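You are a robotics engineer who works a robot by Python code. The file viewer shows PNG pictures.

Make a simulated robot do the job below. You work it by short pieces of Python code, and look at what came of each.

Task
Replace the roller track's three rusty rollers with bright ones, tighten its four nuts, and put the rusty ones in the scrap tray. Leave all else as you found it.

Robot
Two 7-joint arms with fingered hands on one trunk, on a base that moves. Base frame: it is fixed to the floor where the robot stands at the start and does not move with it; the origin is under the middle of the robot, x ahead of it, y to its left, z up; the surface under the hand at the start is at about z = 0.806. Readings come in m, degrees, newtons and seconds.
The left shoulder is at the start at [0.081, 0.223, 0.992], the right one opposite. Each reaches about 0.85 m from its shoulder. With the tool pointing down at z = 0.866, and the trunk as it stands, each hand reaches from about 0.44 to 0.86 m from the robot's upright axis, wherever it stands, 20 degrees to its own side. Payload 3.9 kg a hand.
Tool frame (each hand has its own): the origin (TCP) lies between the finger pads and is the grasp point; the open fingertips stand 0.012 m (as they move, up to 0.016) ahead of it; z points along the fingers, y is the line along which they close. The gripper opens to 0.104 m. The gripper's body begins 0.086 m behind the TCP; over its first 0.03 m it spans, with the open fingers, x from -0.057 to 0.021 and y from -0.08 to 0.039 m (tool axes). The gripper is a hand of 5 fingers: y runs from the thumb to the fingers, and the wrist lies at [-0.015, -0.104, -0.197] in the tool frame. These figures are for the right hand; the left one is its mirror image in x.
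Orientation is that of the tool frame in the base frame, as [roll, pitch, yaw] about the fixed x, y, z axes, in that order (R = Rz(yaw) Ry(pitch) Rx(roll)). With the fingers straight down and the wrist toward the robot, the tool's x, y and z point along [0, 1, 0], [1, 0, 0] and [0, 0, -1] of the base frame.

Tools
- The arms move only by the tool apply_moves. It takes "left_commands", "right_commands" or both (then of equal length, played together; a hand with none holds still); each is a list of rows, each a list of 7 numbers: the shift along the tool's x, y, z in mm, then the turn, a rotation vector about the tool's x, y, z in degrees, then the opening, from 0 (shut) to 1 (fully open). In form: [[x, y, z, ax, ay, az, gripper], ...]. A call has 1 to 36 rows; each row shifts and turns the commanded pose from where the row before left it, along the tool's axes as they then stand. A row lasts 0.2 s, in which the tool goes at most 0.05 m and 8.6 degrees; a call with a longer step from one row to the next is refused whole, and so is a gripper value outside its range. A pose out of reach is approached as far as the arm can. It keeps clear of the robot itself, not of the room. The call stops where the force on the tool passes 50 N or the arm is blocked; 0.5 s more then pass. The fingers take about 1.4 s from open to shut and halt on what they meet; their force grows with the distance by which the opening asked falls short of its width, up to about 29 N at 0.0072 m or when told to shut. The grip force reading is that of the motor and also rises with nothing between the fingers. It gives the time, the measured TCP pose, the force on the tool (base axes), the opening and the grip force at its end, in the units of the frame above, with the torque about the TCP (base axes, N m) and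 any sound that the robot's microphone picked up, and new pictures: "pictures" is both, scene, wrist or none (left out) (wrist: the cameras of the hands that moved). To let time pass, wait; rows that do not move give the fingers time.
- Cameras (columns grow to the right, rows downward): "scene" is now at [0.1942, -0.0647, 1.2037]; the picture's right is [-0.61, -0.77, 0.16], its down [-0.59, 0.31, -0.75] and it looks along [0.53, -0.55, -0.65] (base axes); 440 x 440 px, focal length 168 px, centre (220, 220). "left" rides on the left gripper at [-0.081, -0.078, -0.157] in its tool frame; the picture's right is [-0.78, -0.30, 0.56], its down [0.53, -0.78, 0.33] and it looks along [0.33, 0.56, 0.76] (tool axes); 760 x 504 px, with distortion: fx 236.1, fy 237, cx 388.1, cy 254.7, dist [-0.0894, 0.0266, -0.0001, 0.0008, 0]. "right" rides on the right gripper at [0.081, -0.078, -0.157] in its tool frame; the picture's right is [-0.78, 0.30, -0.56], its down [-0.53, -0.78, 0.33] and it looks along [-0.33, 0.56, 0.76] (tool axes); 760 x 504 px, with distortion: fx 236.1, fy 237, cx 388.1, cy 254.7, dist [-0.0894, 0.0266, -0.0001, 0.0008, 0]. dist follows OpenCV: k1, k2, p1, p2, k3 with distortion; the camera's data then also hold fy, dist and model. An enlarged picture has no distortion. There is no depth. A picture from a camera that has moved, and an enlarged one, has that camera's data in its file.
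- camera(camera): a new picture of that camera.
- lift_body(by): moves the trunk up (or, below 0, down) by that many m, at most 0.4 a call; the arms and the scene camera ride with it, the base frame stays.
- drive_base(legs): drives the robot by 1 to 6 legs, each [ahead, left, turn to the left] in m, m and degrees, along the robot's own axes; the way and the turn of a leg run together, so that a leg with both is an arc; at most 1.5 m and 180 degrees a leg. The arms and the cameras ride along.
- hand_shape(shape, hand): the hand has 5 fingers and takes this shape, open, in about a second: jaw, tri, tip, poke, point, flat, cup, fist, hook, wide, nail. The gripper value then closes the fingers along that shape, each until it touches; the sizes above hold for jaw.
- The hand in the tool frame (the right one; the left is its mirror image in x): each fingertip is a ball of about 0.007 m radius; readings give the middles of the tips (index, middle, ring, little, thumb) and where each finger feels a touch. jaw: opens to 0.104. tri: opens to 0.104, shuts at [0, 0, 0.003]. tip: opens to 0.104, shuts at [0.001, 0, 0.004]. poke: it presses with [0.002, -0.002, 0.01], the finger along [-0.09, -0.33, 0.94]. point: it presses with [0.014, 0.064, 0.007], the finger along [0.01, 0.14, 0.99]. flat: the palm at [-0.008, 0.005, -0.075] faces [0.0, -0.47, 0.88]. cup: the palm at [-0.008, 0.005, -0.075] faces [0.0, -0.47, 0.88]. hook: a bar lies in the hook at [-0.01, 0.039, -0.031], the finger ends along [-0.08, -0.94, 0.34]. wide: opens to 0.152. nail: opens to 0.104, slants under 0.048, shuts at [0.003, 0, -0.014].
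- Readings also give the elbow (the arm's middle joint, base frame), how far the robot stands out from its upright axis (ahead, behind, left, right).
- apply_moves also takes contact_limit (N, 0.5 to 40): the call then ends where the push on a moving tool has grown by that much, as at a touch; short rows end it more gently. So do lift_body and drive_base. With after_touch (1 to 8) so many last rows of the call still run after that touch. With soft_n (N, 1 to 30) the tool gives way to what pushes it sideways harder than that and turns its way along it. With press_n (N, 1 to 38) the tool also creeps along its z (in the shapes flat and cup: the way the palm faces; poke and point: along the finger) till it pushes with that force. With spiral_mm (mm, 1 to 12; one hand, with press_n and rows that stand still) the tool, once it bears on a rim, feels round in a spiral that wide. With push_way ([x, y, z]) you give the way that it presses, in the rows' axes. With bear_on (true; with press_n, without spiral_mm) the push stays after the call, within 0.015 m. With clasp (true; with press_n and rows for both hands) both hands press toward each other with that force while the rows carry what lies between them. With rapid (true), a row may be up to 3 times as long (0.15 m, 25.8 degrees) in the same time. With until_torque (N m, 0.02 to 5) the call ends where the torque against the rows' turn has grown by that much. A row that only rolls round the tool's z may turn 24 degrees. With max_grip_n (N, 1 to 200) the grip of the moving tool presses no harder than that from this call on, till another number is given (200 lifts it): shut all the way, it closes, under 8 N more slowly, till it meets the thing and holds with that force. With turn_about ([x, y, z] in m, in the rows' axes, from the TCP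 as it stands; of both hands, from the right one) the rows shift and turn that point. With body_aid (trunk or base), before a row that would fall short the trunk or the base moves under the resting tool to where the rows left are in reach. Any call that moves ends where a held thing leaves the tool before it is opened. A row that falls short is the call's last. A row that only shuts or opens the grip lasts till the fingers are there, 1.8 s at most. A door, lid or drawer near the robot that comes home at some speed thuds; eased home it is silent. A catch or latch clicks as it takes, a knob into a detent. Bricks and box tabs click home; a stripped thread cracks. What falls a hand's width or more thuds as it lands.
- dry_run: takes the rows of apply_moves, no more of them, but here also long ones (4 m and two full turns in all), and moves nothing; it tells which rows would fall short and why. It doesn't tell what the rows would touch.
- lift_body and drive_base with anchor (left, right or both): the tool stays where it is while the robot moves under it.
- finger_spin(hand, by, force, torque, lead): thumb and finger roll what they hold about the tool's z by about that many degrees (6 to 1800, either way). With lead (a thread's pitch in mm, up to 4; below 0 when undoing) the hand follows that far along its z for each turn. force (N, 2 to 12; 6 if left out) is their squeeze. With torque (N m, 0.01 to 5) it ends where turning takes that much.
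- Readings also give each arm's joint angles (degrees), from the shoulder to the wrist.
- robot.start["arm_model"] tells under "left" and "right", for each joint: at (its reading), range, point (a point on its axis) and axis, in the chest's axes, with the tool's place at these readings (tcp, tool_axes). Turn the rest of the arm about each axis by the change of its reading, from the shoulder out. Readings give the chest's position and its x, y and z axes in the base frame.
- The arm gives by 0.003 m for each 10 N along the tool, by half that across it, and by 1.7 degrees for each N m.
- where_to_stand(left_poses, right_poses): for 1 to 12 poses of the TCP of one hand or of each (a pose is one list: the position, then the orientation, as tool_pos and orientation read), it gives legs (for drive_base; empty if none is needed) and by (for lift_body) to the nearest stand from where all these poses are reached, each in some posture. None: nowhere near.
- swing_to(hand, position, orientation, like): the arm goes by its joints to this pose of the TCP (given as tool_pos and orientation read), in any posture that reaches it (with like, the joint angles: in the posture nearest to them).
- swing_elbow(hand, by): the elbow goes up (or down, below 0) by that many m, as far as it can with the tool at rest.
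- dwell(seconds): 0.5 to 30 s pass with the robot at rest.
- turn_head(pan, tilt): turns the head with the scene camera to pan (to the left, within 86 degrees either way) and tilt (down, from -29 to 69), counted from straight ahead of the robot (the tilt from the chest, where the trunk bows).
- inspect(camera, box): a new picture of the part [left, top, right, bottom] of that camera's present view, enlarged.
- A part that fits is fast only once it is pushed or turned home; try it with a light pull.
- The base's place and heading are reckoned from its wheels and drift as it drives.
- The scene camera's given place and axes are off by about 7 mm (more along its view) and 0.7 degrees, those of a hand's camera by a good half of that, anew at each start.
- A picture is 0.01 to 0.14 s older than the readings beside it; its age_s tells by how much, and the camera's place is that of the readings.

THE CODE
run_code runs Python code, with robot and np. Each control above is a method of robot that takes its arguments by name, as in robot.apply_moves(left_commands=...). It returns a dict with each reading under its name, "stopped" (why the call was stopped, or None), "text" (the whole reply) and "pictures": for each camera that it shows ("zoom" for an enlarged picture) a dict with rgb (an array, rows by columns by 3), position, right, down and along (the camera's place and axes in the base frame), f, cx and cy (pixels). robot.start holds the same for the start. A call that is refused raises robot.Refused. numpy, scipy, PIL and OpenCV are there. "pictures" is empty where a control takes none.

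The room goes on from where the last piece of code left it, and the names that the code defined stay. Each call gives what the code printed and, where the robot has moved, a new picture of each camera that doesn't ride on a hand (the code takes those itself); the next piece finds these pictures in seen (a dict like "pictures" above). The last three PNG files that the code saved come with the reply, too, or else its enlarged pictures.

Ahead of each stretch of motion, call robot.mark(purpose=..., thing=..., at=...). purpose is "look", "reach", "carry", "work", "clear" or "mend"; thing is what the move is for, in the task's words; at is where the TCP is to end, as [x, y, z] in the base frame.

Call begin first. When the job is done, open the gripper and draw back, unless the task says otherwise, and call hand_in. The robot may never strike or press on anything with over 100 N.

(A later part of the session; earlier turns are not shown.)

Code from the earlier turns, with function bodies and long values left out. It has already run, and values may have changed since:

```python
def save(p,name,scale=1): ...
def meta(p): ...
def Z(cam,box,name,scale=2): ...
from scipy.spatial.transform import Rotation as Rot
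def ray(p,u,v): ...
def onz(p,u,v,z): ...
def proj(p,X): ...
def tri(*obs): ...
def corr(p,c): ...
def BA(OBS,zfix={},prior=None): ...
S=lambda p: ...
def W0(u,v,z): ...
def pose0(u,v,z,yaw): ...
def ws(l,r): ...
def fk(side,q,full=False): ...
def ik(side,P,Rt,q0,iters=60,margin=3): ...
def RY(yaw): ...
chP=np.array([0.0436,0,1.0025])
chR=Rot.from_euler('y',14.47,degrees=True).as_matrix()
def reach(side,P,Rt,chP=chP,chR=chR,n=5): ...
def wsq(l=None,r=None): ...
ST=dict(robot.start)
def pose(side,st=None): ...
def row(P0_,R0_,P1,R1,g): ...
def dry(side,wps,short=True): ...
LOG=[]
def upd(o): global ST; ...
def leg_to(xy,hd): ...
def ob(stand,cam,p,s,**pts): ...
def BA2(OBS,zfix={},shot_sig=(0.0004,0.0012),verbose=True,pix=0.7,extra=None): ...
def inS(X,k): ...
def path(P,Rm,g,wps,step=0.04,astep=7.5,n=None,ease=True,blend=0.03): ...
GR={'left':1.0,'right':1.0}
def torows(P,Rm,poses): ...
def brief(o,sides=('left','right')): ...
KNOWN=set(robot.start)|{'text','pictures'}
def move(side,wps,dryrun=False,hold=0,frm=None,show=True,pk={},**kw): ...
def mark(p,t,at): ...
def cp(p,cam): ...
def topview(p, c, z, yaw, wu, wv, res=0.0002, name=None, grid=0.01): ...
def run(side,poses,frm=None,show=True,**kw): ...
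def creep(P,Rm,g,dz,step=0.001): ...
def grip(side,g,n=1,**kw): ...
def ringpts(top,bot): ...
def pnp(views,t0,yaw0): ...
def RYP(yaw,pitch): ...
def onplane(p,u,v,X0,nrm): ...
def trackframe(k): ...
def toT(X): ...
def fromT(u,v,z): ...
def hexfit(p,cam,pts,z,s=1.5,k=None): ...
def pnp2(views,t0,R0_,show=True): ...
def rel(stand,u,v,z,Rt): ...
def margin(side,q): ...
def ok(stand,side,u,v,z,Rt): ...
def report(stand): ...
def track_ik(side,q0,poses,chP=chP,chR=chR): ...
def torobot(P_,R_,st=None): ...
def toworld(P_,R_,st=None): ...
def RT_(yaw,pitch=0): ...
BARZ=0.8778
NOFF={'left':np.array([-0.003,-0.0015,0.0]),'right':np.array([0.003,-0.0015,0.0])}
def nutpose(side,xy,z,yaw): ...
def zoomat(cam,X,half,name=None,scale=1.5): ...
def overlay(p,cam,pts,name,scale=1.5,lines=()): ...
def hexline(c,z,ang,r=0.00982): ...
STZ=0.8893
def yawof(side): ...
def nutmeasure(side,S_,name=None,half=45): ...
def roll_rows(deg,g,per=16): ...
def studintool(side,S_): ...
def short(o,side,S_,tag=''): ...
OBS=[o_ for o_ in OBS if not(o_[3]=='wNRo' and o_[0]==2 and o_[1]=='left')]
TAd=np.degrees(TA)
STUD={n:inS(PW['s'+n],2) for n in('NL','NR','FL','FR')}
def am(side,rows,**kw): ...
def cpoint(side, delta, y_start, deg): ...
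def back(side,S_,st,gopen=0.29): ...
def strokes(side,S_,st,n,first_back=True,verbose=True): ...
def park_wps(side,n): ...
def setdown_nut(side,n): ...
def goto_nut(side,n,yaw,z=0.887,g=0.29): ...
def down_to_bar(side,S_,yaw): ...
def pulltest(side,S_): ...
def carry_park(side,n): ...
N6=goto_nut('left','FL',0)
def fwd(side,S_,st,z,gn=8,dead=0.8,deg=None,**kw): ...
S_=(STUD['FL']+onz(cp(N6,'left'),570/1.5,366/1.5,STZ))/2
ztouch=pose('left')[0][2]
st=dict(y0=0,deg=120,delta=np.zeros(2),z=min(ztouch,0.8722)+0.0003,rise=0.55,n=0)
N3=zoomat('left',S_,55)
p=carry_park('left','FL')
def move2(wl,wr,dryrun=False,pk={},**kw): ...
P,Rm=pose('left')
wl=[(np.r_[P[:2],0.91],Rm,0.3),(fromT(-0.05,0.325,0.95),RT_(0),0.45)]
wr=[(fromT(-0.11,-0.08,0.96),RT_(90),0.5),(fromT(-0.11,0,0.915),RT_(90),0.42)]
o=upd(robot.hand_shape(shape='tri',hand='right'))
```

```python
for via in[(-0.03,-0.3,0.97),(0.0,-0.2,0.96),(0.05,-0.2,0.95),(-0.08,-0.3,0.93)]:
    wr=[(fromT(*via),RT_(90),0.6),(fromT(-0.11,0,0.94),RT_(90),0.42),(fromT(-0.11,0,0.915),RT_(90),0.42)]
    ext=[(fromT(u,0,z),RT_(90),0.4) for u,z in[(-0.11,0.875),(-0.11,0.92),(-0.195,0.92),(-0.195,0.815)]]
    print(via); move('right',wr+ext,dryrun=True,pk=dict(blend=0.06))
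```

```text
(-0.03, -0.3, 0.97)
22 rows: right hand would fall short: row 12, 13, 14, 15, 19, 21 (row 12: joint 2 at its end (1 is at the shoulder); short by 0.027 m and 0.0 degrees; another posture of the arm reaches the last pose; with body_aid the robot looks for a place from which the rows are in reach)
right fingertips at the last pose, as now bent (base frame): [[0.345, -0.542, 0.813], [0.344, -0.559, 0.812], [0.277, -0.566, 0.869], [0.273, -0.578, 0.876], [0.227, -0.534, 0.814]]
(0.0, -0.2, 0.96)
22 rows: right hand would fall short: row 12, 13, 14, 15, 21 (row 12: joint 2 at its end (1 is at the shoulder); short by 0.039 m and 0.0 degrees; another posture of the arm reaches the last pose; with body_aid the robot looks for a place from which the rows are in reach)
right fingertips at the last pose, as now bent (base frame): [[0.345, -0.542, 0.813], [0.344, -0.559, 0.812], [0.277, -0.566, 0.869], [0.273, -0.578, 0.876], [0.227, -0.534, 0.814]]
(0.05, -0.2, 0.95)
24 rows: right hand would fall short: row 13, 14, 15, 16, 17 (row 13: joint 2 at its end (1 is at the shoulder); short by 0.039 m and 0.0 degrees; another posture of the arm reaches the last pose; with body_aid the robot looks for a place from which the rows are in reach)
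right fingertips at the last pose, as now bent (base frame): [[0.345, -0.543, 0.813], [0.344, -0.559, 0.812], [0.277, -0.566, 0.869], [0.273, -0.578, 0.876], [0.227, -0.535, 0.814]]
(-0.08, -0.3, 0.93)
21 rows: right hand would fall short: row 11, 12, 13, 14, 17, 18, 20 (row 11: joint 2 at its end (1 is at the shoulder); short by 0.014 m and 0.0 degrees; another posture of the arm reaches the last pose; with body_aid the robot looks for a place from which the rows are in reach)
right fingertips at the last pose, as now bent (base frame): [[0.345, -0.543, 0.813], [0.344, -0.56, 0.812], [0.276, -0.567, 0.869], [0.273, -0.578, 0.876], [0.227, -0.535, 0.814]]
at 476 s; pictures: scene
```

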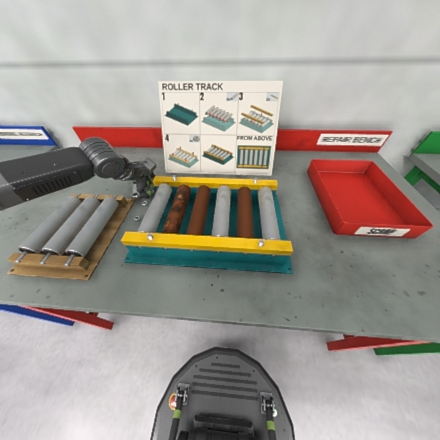

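```python
Ph=fromT(-0.11,-0.01,0.965); Rh=RT_(90)
Pq,Rq=torobot(Ph,Rh); qg,e=ik('right',chR.T@(Pq-chP),chR.T@Rq,[108,5,-78,118,62,-108,100]); print(qg,e)
q0=np.array(ST['right_joint angles'])
for s in np.linspace(0,1,9):
    p,r,ax_,pt=fk('right',q0+(qg-q0)*s,True); Pw,Rw=toworld(chR@p+chP,chR@r); print(toT(Pw),Rw[:,2].round(2),'elbow',toT(toworld(chR@pt[3]+chP,np.eye(3))[0]))
pl=[torobot(fromT(u,0,z),RT_(90)) for u,z in[(-0.11,0.92),(-0.11,0.875),(-0.15,0.92),(-0.195,0.92),(-0.195,0.87),(-0.195,0.815)]]
print(track_ik('right',qg,pl))
```

```text
[ 121.2111    7.4161  -71.3814  113.2868   76.7809 -111.9401  100.3671] 9.257281083116287e-06
[-0.1699 -0.4848  1.0069] [ 0. -0. -1.] elbow [-0.5681 -0.5466  1.1409]
[-0.1464 -0.4602  0.9729] [-0.01  0.21 -0.98] elbow [-0.523  -0.5899  1.0779]
[-0.1173 -0.4164  0.9483] [-0.06  0.36 -0.93] elbow [-0.4575 -0.6109  1.0253]
[-0.0897 -0.357   0.9357] [-0.14  0.44 -0.89] elbow [-0.3791 -0.6083  0.9905]
[-0.07   -0.2873  0.9342] [-0.22  0.44 -0.87] elbow [-0.2974 -0.5824  0.9775]
[-0.0621 -0.2131  0.9404] [-0.26  0.38 -0.89] elbow [-0.2229 -0.5351  0.9865]
[-0.0671 -0.1396  0.95  ] [-0.25  0.27 -0.93] elbow [-0.165  -0.47    1.0139]
[-0.084  -0.071   0.9592] [-0.16  0.14 -0.98] elbow [-0.1307 -0.3918  1.0529]
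[-0.11  -0.01   0.965] [ 0. -0. -1.] elbow [-0.1237 -0.3062  1.0945]
(array([[ 117.2682,    6.1132,  -76.2711,  115.657 ,   72.05  , -109.5755,  103.8764],
       [ 113.1855,    6.312 ,  -81.3851,  118.4419,   66.9375, -107.2546,  106.8145],
       [ 117.7253,    3.2337,  -74.2602,  120.6115,   75.5435, -113.6342,  111.4052],
       [ 121.5497,   -0.3635,  -73.7275,  125.1594,   82.1975, -114.4786,  121.3366],
       [ 117.209 ,   -0.9996,  -81.0656,  128.4307,   75.8185, -111.8941,  125.1335],
       [ 112.4964,   -1.9173,  -90.0872,  130.1559,   67.7367, -108.9385,  128.7198]]), np.float64(7.563082917463803e-05))
at 476 s; pictures: none, as the robot has not moved
```

```python
mark('clear','nut',wl[-1][0])
o=move('left',wl,show=False); assert o['stopped'] is None
mark('reach','bar',fromT(-0.11,0,0.8755))
o=upd(robot.swing_to(hand='right',position=[float(x) for x in Ph],orientation=[180,0,float(90+TAd)],like=[float(x) for x in qg])); brief(o,('right',)); assert o['stopped'] is None
o=move('right',[(fromT(-0.11,0,0.905),RT_(90),0.4)],show=False); brief(o,('right',)); print(toT(pose('right')[0]),o['right_fingertips'])
R8=robot.camera(camera='right')['pictures']['right']; save(R8,'a.png',1.5)
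L9=robot.camera(camera='left')['pictures']['left']; save(L9,'b.png',1.5)
```

```text
t 485.9 stopped None {}
  right [0.3708, -0.5645, 0.9649] [-179.9, -0.3, 82.1] F [0.0, 0.2, -0.8] T [0.02, -0.01, 0.0] w 0.1022 gf 0.1 {}
    q [132.5, 10.1, -80.8, 113.0, 84.6, -100.4, 102.1]
t 487.8 stopped None {}
  right [0.3721, -0.5554, 0.9058] [-179.8, 0.4, 82.1] F [-0.5, 0.7, -0.3] T [0.02, 0.01, 0.01] w 0.0402 gf 0.0 {}
    q [129.2, 7.8, -88.0, 116.4, 79.3, -96.0, 107.9]
[-0.1101 -0.0004  0.9058] [[0.0082, 0.0274, 0.0044], [-0.0089, 0.0267, 0.0031], [-0.0251, -0.0069, -0.0559], [-0.0363, -0.0082, -0.0615], [0.0003, -0.0246, 0.0027]]
at 488 s; pictures: scene, a.png, b.png
```

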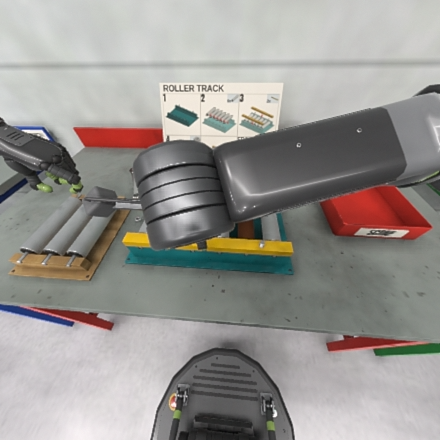

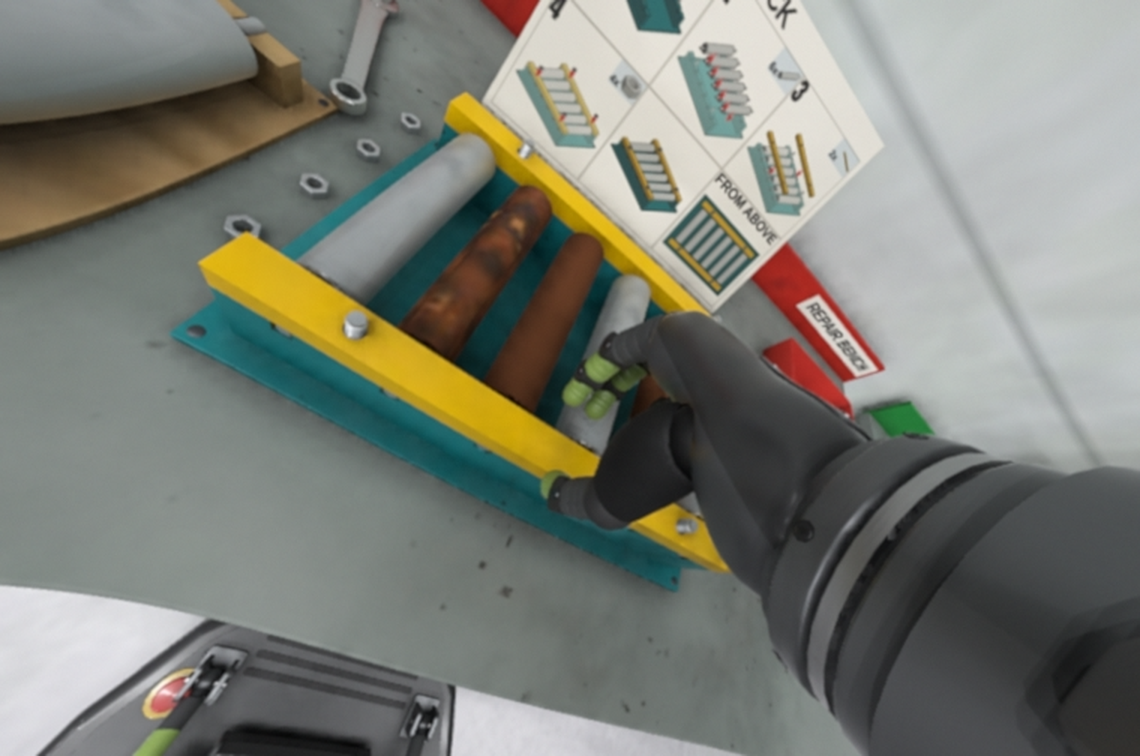

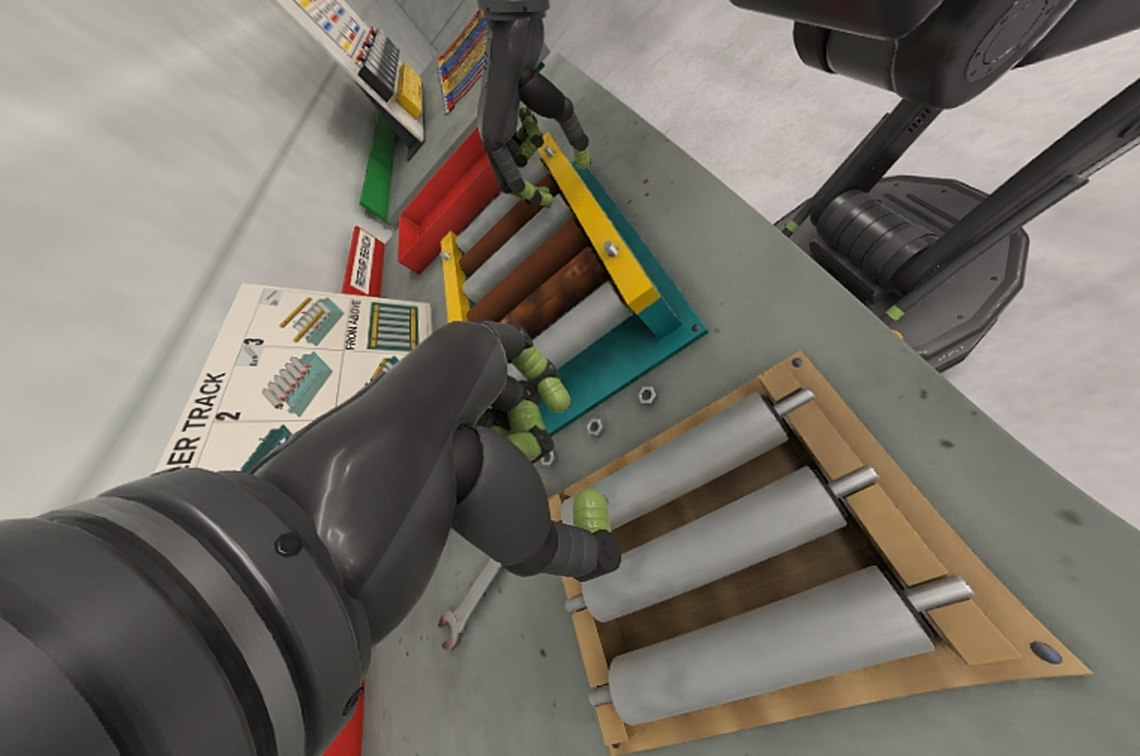

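```python
R8a=Z('right',[105,140,275,260],'a.png',1.5)
R8b=Z('right',[400,325,500,400],'b.png',1.5)
R8c=Z('right',[195,45,375,135],'c.png',1.5)
```

```text
at 488 s; pictures: a.png, b.png, c.png
```

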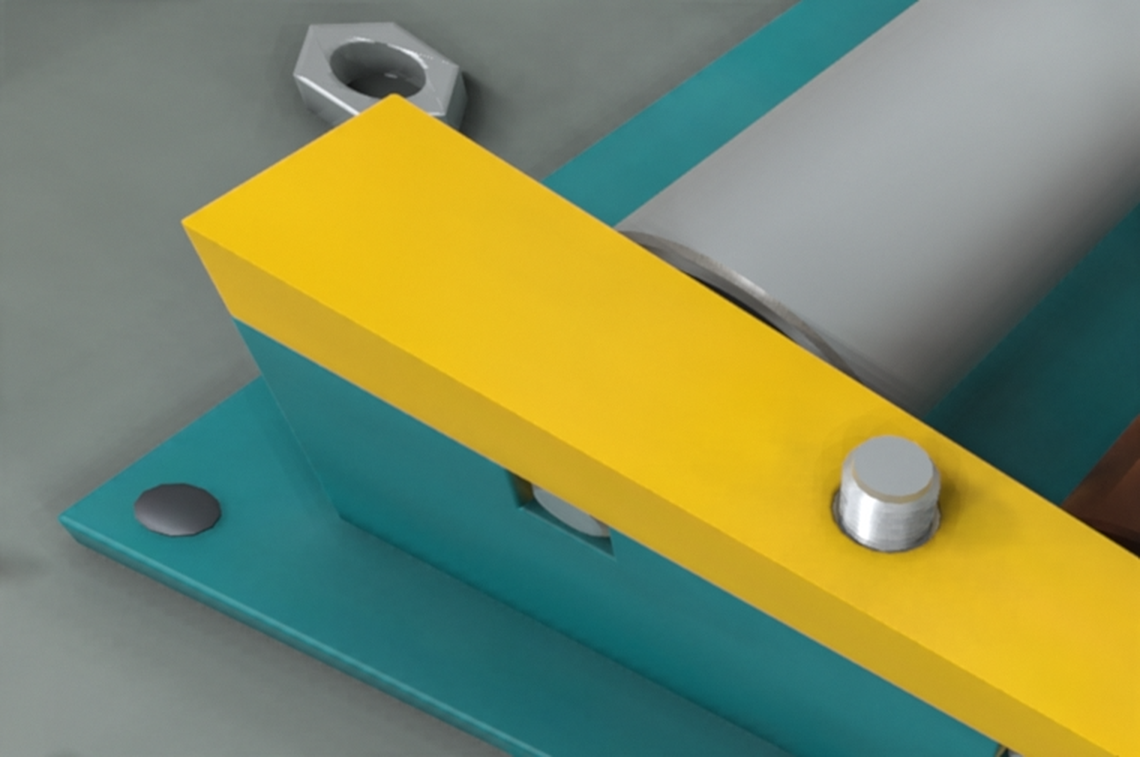

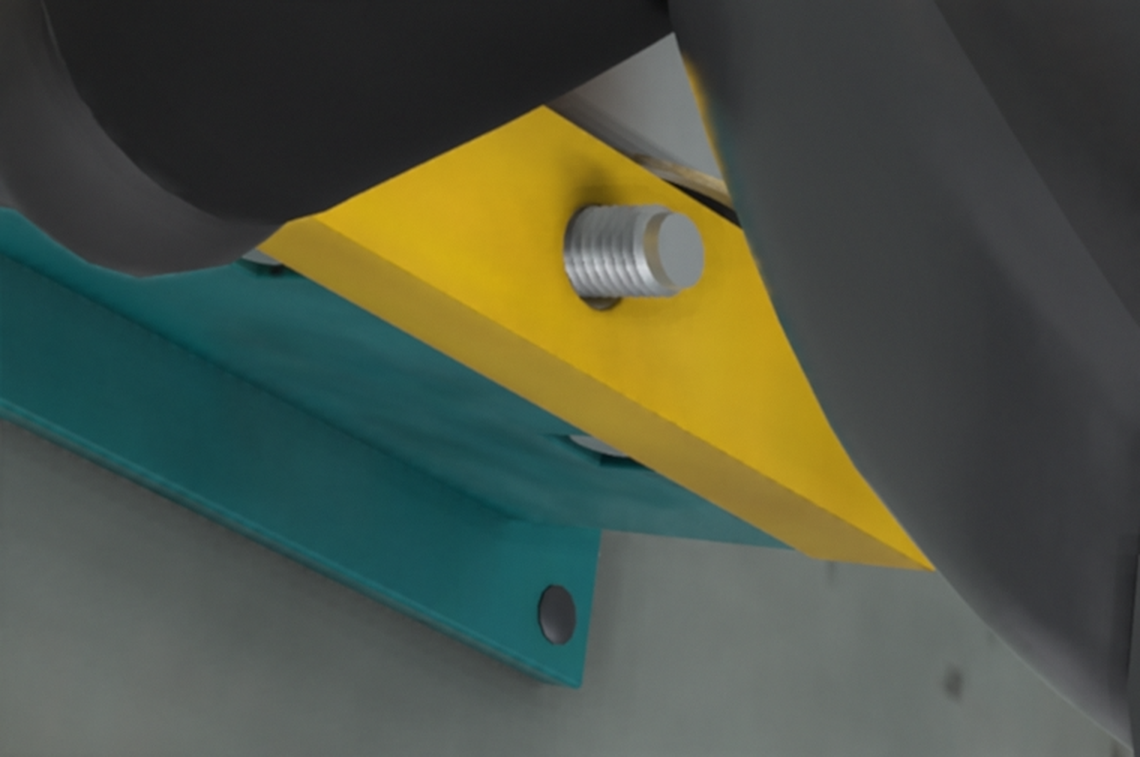

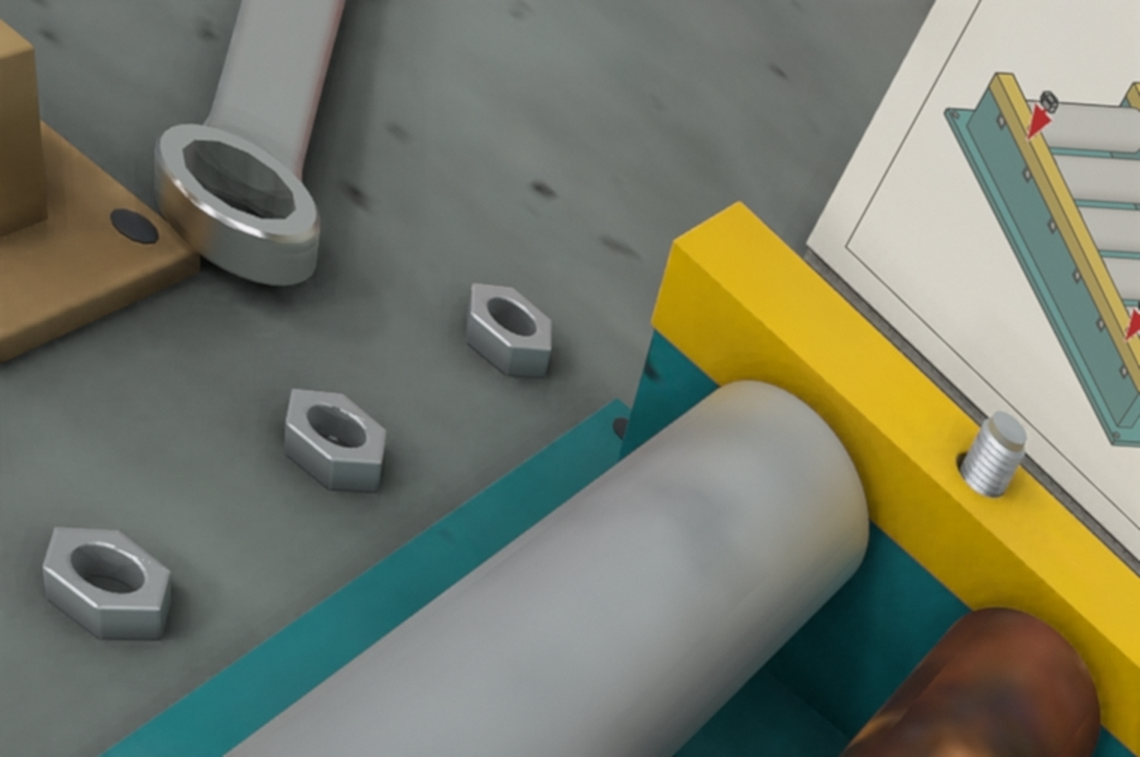

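```python
ob(2,'right',R8a,1.5,sNL=(892,466),rvNL=(177,508),nwl=(340,516))
ob(2,'right',R8b,1.5,sNR=(681,250),rvNR=(557,614))
ob(2,'right',R8c,1.5,sFL=(1008,430),kFR=(134,226))
CAL,TS,PW,SH=BA2(OBS,{'spot1':(.800,.0007)},shot_sig=(0.0006,0.0015))
TC,TA=trackframe(2); TAd=np.degrees(TA); STUD={n:inS(PW['s'+n],2) for n in('NL','NR','FL','FR')}
for n,p,uv in[('NL',R8a,(892,466)),('NR',R8b,(681,250))]: print(n,toT(STUD[n]),toT(onz(cp(p,'right'),uv[0]/1.5,uv[1]/1.5,STUD[n][2])))
pp=cp(R8a,'right'); print('hole',[toT(onz(pp,u/1.5,v/1.5,BARZ)) for u,v in[(832,506),(942,518),(889,553)]],'corners',[toT(onz(pp,u/1.5,v/1.5,BARZ)) for u,v in[(182,221),(394,94)]])
print('slot',[toT(onplane(pp,u/1.5,v/1.5,fromT(-0.1226,0,0),fromT(1,0,0)-fromT(0,0,0))) for u,v in[(506,470),(519,507),(616,560),(612,532),(232,316)]])
# roller radius from its two outlines
def tangent_r(p,uvs,v0):
    out=[]
    for u,v in uvs:
        o_,d=ray(p,u/1.5,v/1.5); o_=toT(o_); d=Rot.from_euler('z',-TA).apply(d); n=np.array([-d[2],d[1]]); n/=np.linalg.norm(n); out.append((n,n@o_[1:]))
    return out
tl=tangent_r(pp,[(770,114),(1040,318)],0.155)
for z in(0.854,0.855,0.856): print(z,[round(float(n@[0.1545,z]-c)*1000,1) for n,c in tl])
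```

```text
pix rms 0.42137073439299444
scene [  1.9022  -2.894  -10.2342] [-0.2101  0.4536  0.2491] sd [0.7638 0.9949 0.9278]
left [ 0.8894 -0.8659  2.0493] [ 0.4548 -0.2439  0.2454] sd [0.6354 0.5731 0.8021]
right [ 2.316   3.7278 -4.7761] [ 0.0304  0.1607 -0.2249] sd [0.8324 0.7109 0.8798]
stands [[ 0.      0.      0.    ]
 [ 0.5586  0.7749 -0.0664]
 [-0.7765  3.2089 -0.1592]]
shot rms [0.329  0.3908 0.3305 0.0299 0.0335 0.0313]
centre [ 0.4814 -0.5697  0.889 ] yaw -7.706199651646136 du 0.21990399192849278 dv 0.24745417021777052
NL [-0.1098  0.1239  0.8893] [-0.1097  0.1247  0.8893]
NR [-0.1101 -0.1237  0.8892] [-0.1101 -0.1234  0.8892]
hole [array([-0.1131,  0.1291,  0.8778]), array([-0.1069,  0.1194,  0.8778]), array([-0.1146,  0.121 ,  0.8778])] corners [array([-0.1223,  0.1902,  0.8778]), array([-0.0968,  0.1901,  0.8778])]
slot [array([-0.1226,  0.1614,  0.8594]), array([-0.1226,  0.1612,  0.8494]), array([-0.1226,  0.1496,  0.8493]), array([-0.1226,  0.1494,  0.8582]), array([-0.1226,  0.19  ,  0.8602])]
0.854 [-20.6, 20.6]
0.855 [-20.2, 20.9]
0.856 [-19.8, 21.1]
at 488 s; pictures: none, as the robot has not moved
```

```python
def rd(o,side,tag=''):
    P,Rm=pose(side); tp=np.array(o[side+'_fingertips'])[[0,1,4]]*1000
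    print(tag,'t',o['clock'],'T',toT(P),'rpy',o[side+'_orientation'],'F',o.get(side+'_mean force',o[side+'_contact_force']),'Tq',o[side+'_torque'],'w',o[side+'_grip_width'],'gf',o[side+'_grip_force'],'\n    tips',tp.round(1).tolist(),'touch',o.get(side+'_touch'),(o['stopped'] or '')[:90],{k:v for k,v in o.items() if k not in KNOWN and 'touch' not in k and 'mean' not in k and 'allow' not in k and 'stopped' not in k})
P,Rm=pose('right'); Rb=RT_(90); A1=fromT(-0.1105,0.0,0.881)
poses=path(P,Rm,0.4,[(A1,Rb,0.37)],step=0.005,ease=False)+creep(A1,Rb,0.37,-0.0055,0.0012)
o=run('right',poses,contact_limit=2,show=False); rd(o,'right','down')
L9a=zoomat('left',fromT(-0.11,0,0.875),45,'b.png')
```

```text
down t 490.2 T [-0.1094 -0.0003  0.8756] rpy [179.8, 0.0, 82.6] F [0.5, 1.2, 0.2] Tq [-0.01, -0.04, 0.04] w 0.0398 gf 0.1 
    tips [[9.6, 26.1, 4.6], [-8.2, 26.0, 3.9], [-0.1, -27.8, 3.3]] touch [None, [-0.0123, 0.0246, 0.0126], None, None, None]  {}
at 490 s; pictures: scene, b.png
```

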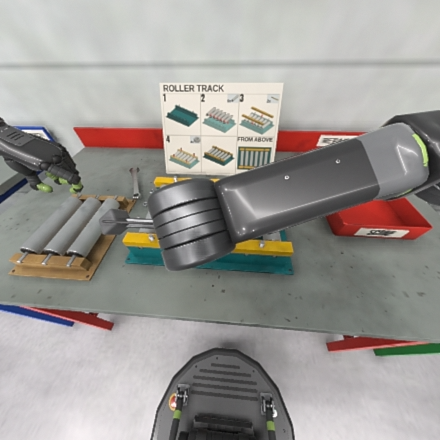

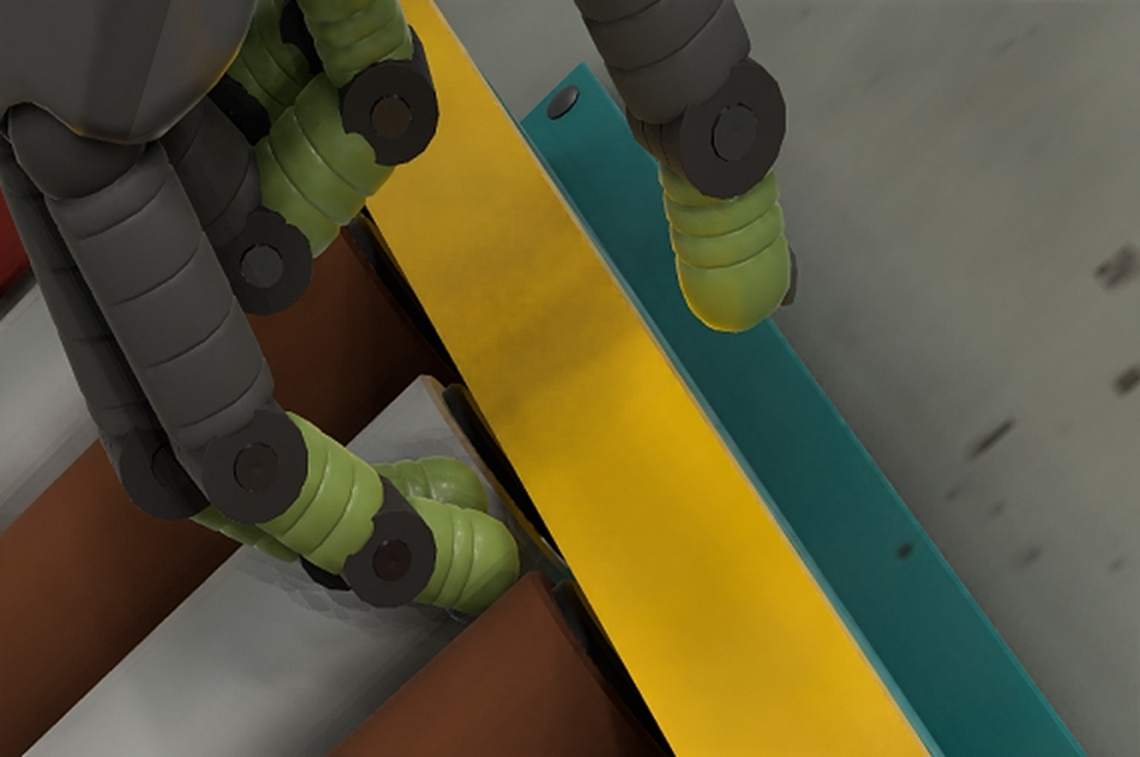

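```python
o=am('right',[[0.5,0,0,0,0,0,0.33],[0,0,0,0,0,0,0],[0,0,0,0,0,0,0],[0,0,0,0,0,0,0]],max_grip_n=20); rd(o,'right','shut')
BARGRIP={'N':pose('right')}
mark('carry','bar',fromT(-0.195,0,0.815))
o=am('right',[[0,0,-2,0,0,0,0]]*4+[[0,0,0,0,0,0,0]]*3,contact_limit=18); rd(o,'right','lift')
L9a=zoomat('left',fromT(-0.11,0.05,0.875),80,'b.png')
S6=Z('scene',[115,200,300,285],'c.png',2.4)
```

```text
shut t 491.7 T [-0.1096 -0.      0.8759] rpy [179.8, 0.0, 82.6] F [-1.2, -1.21, 0.59] Tq [-0.01, 0.0, 0.02] w 0.0235 gf 20.1 
    tips [[7.8, 19.3, 3.9], [-9.1, 19.3, 3.1], [-0.4, -16.9, 1.9]] touch [[0.0083, 0.013, 0.0048], [-0.0094, 0.0141, 0.003], None, None, [-0.0003, -0.0122, 0.0021]]  {}
lift t 493.3 T [-0.1112  0.0001  0.8831] rpy [179.9, 0.0, 82.6] F [-0.46, 0.14, -5.17] Tq [0.03, 0.04, 0.01] w 0.0225 gf 20.2 
    tips [[9.1, 18.5, 3.8], [-9.1, 19.3, 3.1], [-0.4, -16.9, 1.9]] touch [[0.0088, 0.014, 0.0035], [-0.0094, 0.013, 0.0032], None, None, [-0.0003, -0.0118, 0.0025]]  {}
at 493 s; pictures: scene, b.png, c.png
```

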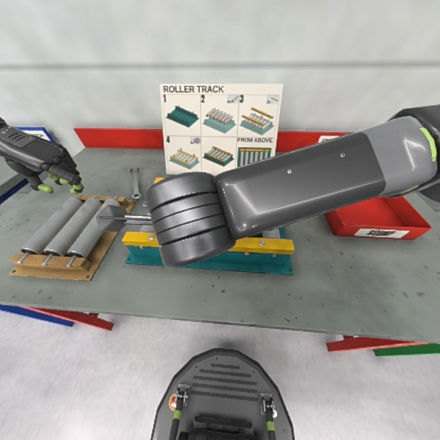

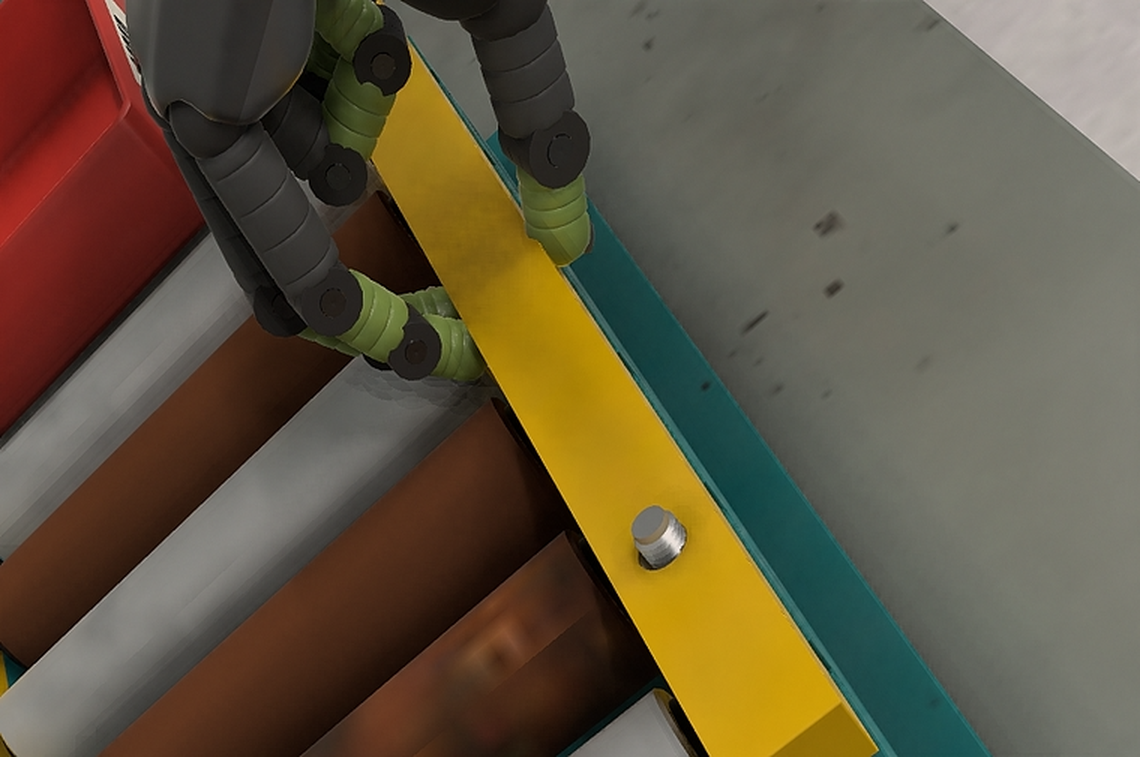

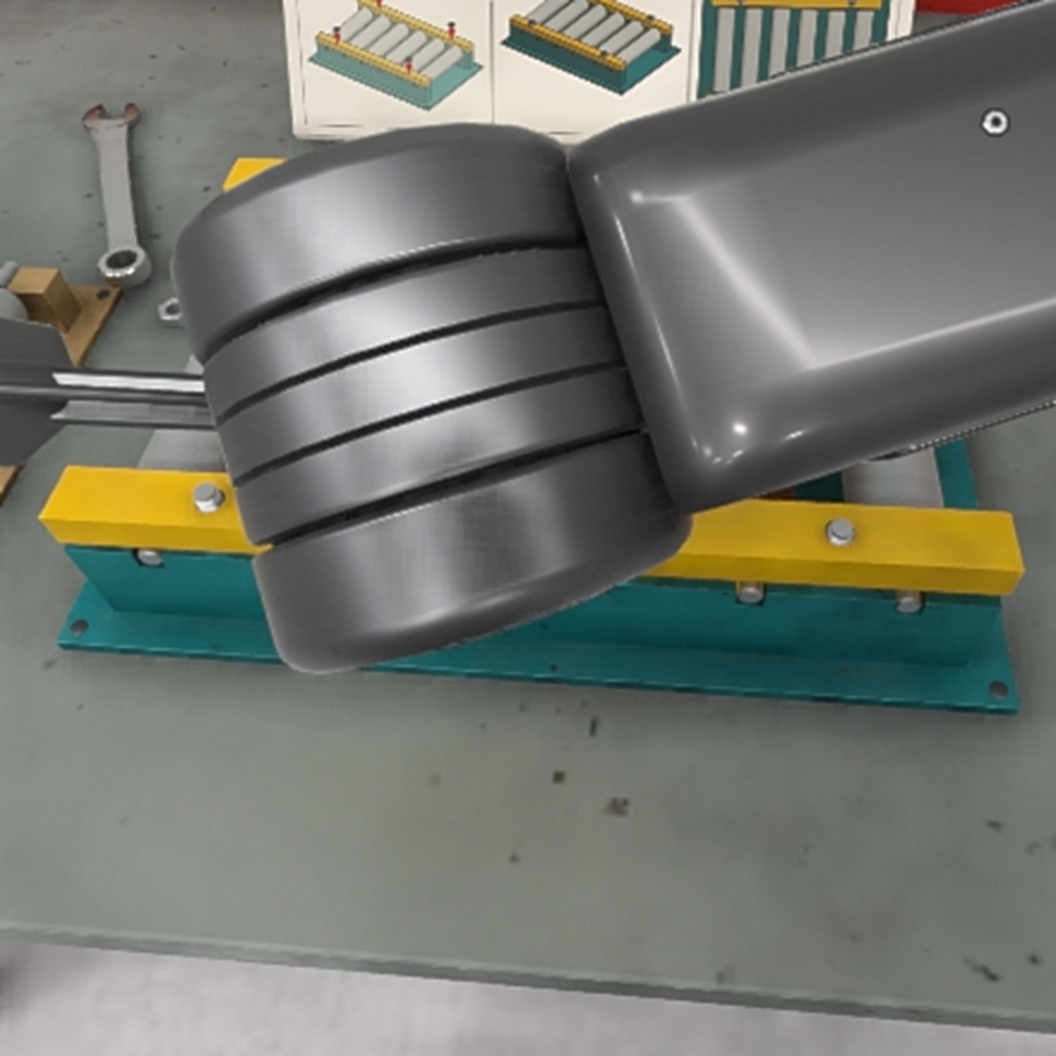

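```python
o=am('right',[[0,0,-3.4,0,0,0,0]]*10+[[0,0,0,0,0,0,0]]*2,contact_limit=5); rd(o,'right','lift'); assert o['stopped'] is None
BARGRIP['Nup']=pose('right')
RB1=Z('right',[120,150,270,250],'a.png',1.5)
RB2=Z('right',[400,325,500,400],'b.png',1.5)
S6=Z('scene',[115,200,300,285],'c.png',2.4)
```

```text
lift t 495.9 T [-0.1089 -0.0009  0.9182] rpy [179.9, 0.0, 82.6] F [0.22, 0.03, -4.31] Tq [-0.01, 0.02, 0.05] w 0.0224 gf 20.1 
    tips [[8.4, 18.6, 4.2], [-8.7, 18.4, 2.9], [1.2, -17.0, 2.6]] touch [[0.0077, 0.0141, 0.003], [-0.009, 0.0139, 0.0025], None, None, [0.001, -0.0126, 0.0028]]  {}
at 496 s; pictures: scene, a.png, b.png, c.png
```

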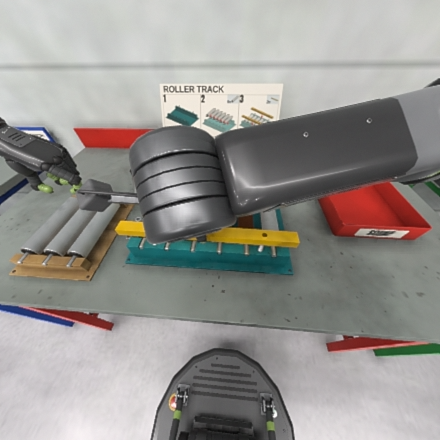

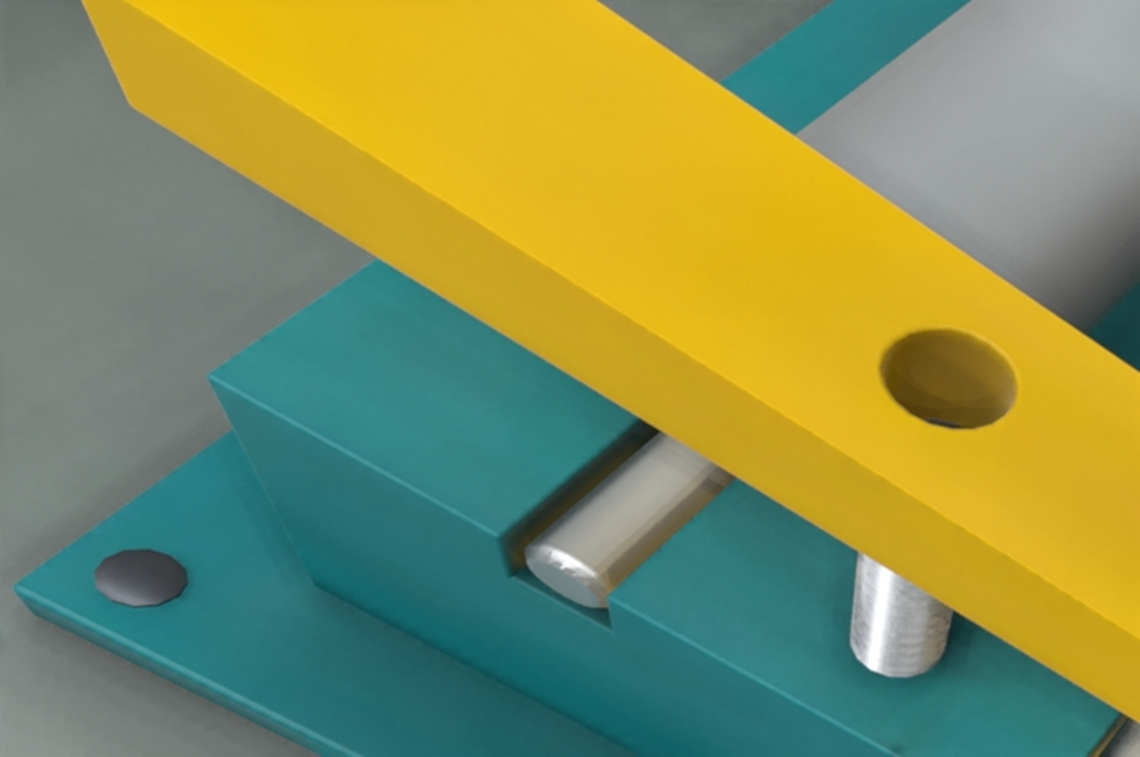

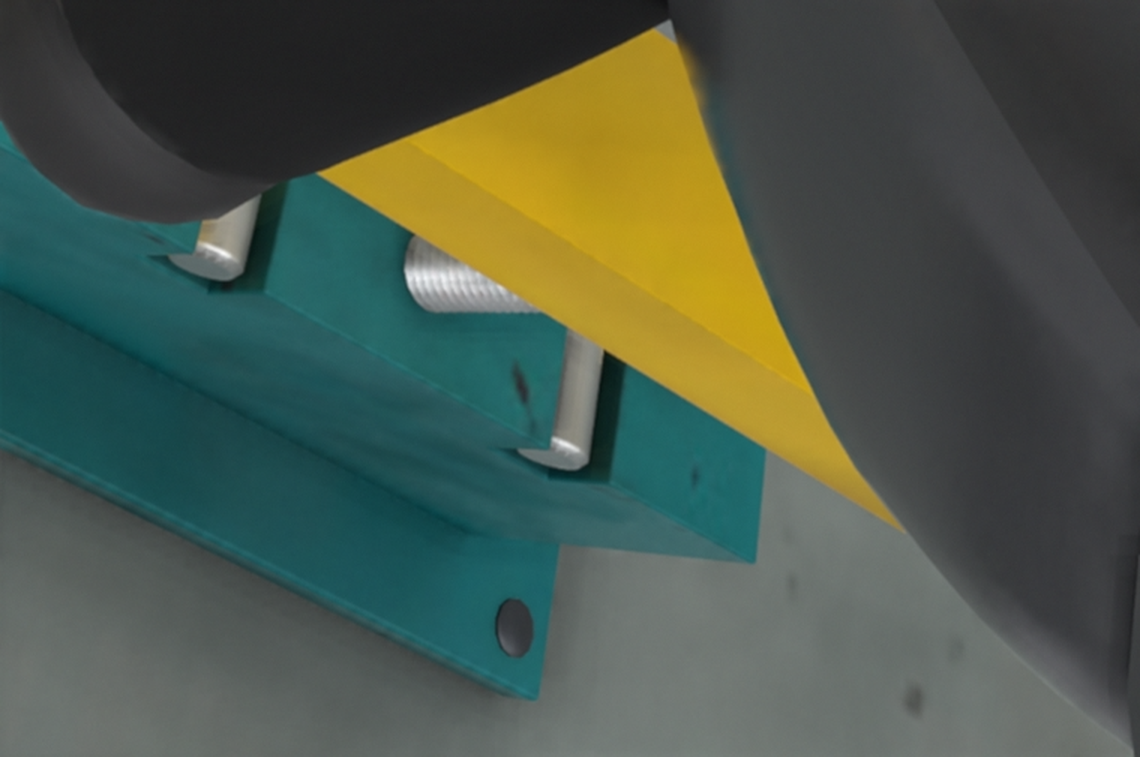

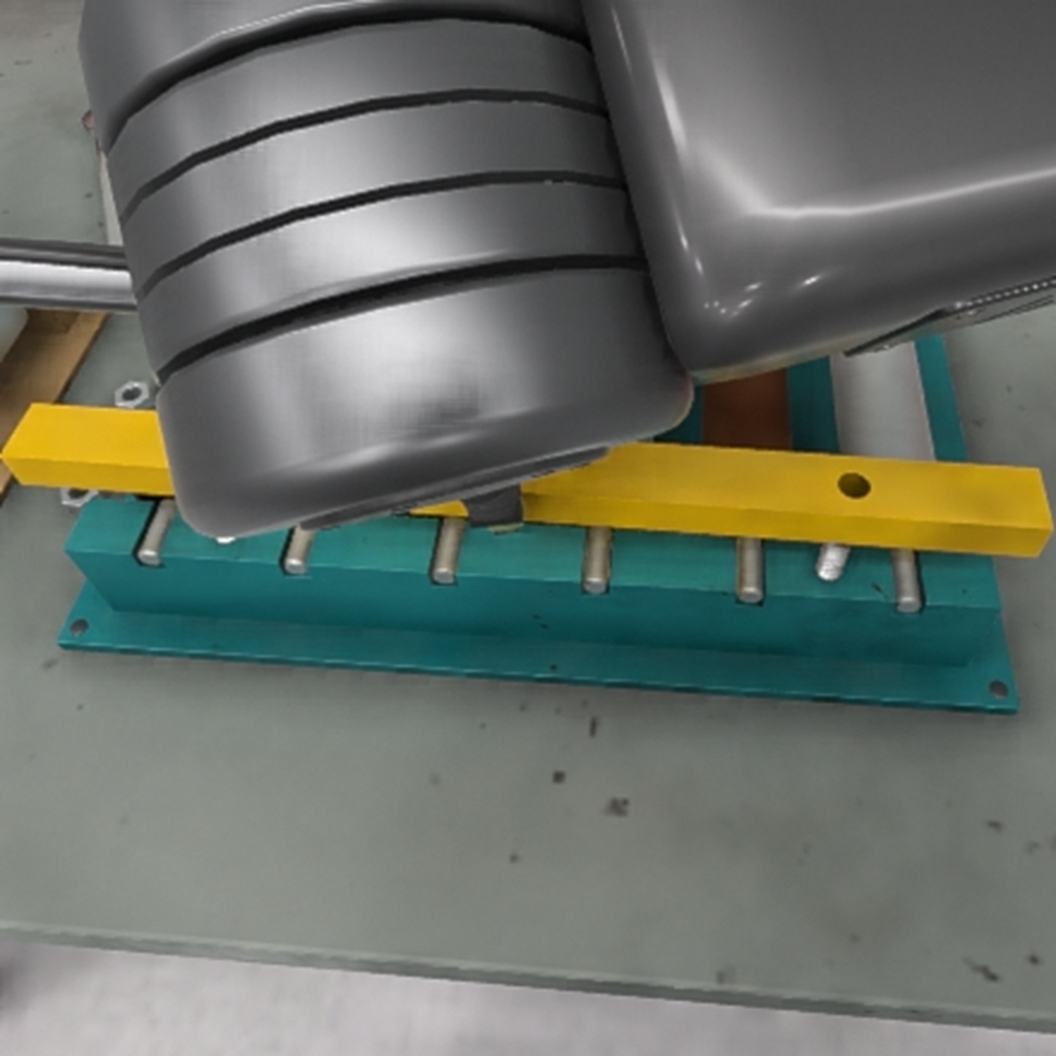

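```python
P,Rm=pose('right')
hL=onz(cp(RB1,'right'),948/1.5,378/1.5,P[2]+0.0017); hR=onz(cp(S6,'scene'),854/2.4,486/2.4,P[2]+0.0017); print(toT(hL),toT(hR),Rm.T@(hL-P),Rm.T@(hR-P))
A1=fromT(-0.195,0,0.824)
wps=[(fromT(-0.15,0,0.916),Rb,0),(fromT(-0.19,0,0.875),Rb,0),(A1,Rb,0)]
move('right',wps+[(A1-[0,0,0.012],Rb,0)],dryrun=True,pk=dict(step=0.02,blend=0.02))
```

```text
[-0.1074  0.1229  0.9199] [-0.1114 -0.123   0.9199] [ 0.1237  0.0022 -0.0017] [-0.1222 -0.0031 -0.0017]
10 rows: every row is in reach
right fingertips at the last pose, as now bent (base frame): [[0.307, -0.537, 0.806], [0.304, -0.554, 0.807], [0.279, -0.566, 0.875], [0.277, -0.578, 0.881], [0.271, -0.539, 0.808]]
at 496 s; pictures: scene
```

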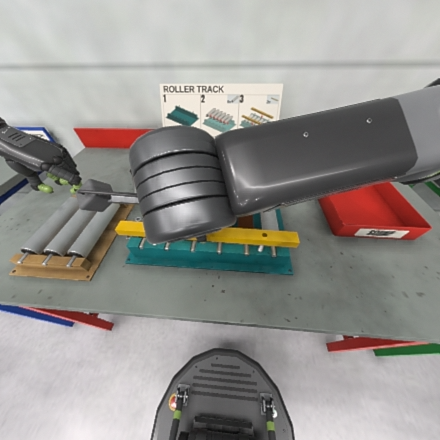

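```python
o=move('right',wps,pk=dict(step=0.02,blend=0.02),show=False); rd(o,'right','carry'); assert o['stopped'] is None
P,Rm=pose('right')
o=run('right',creep(P,Rm,0,-0.015,0.0013),contact_limit=4,show=False); rd(o,'right','down'); assert o['stopped'] and 'force' in o['stopped']
o=am('right',[[0,0,0,0,0,0,0.38]]); rd(o,'right','open'); BARGRIP['Npark']=pose('right')
S6=Z('scene',[95,225,325,330],'c.png',2.4)
P,Rm=pose('right')
wps=[(P+[0,0,0.075],Rb,0.4),(fromT(-0.12,0,0.925),Rb,0.4),(fromT(0.11,0,0.925),Rb,0.38),(fromT(0.11,0,0.895),Rb,0.38)]
move('right',wps+[(fromT(0.11,0,0.87),Rb,0.38)],dryrun=True)
```

```text
carry t 498.4 T [-0.1959  0.0015  0.8224] rpy [179.8, 0.0, 82.6] F [0.0, 0.0, -4.8] Tq [0.0, 0.02, 0.0] w 0.0224 gf 20.0 
    tips [[8.4, 18.6, 4.2], [-8.7, 18.4, 2.9], [-0.6, -16.9, 2.2]] touch [[0.0076, 0.0136, 0.0038], [-0.0085, 0.0137, 0.0035], None, None, [-0.0004, -0.0115, 0.0019]]  {}
down t 500.6 T [-0.196   0.0013  0.8148] rpy [179.8, 0.0, 82.6] F [0.1, 0.7, -2.9] Tq [0.02, -0.03, 0.02] w 0.0229 gf 20.0 
    tips [[8.4, 18.6, 4.2], [-8.7, 18.4, 2.9], [-0.6, -16.9, 2.2]] touch [[0.0083, 0.0134, 0.0042], [-0.0089, 0.0146, 0.0028], None, None, [-0.0002, -0.0126, 0.0017]] stopped in row 9 (right hand): the force on the tool changed by as much as was asked; the  {}
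open t 502.2 T [-0.1952  0.0008  0.8145] rpy [179.9, 0.0, 82.6] F [0.13, -0.12, -0.12] Tq [0.03, -0.02, 0.01] w 0.0396 gf 0.1 
    tips [[8.5, 25.3, 3.2], [-8.8, 25.8, 4.2], [0.0, -26.7, 1.5]] touch None  {}
13 rows: every row is in reach
right fingertips at the last pose, as now bent (base frame): [[0.616, -0.581, 0.867], [0.614, -0.598, 0.867], [0.58, -0.61, 0.929], [0.575, -0.62, 0.934], [0.563, -0.582, 0.869]]
at 502 s; pictures: scene, c.png
```

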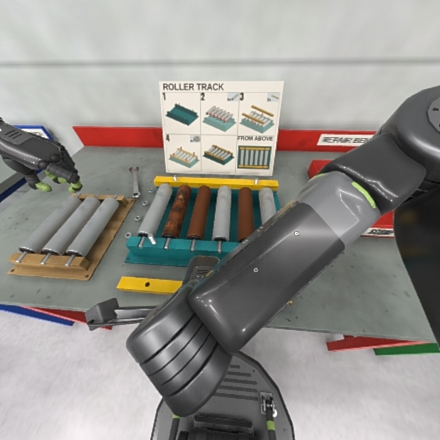

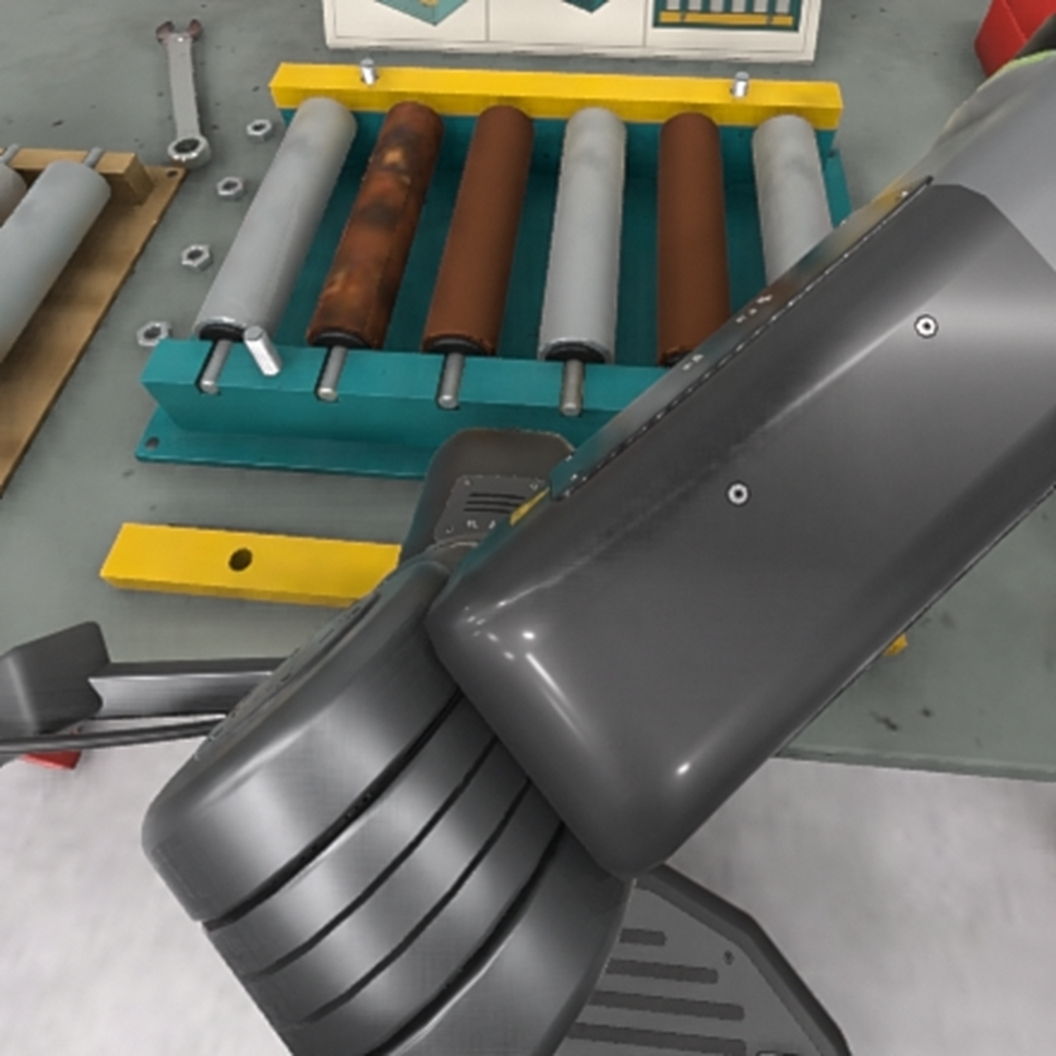

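```python
mark('reach','bar',fromT(0.11,0,0.8748))
o=move('right',wps,show=False); rd(o,'right','over'); assert o['stopped'] is None
P,Rm=pose('right'); A1=fromT(0.1095,0.0,0.880)
poses=path(P,Rm,0.38,[(A1,Rb,0.37)],step=0.005,ease=False)+creep(A1,Rb,0.37,-0.005,0.0013)
o=run('right',poses,contact_limit=2,show=False); rd(o,'right','down')
RF0=Z('right',[105,140,275,260],'a.png',1.5)
S6=Z('scene',[140,150,295,230],'c.png',2.4)
```

```text
over t 505.3 T [ 0.1096 -0.0029  0.8958] rpy [180.0, 0.1, 82.1] F [0.1, -0.4, -0.3] Tq [-0.01, -0.02, 0.01] w 0.0394 gf 0.0 
    tips [[8.9, 26.9, 3.8], [-8.6, 27.1, 3.3], [0.3, -28.0, 2.9]] touch None  {}
down t 507.2 T [0.109  0.0005 0.8773] rpy [179.9, 0.1, 82.1] F [0.4, 0.2, -0.5] Tq [0.02, 0.01, -0.01] w 0.038 gf 0.1 
    tips [[9.3, 25.8, 4.0], [-8.8, 26.8, 4.1], [0.5, -26.8, 2.5]] touch None  {}
at 507 s; pictures: scene, a.png, c.png
```

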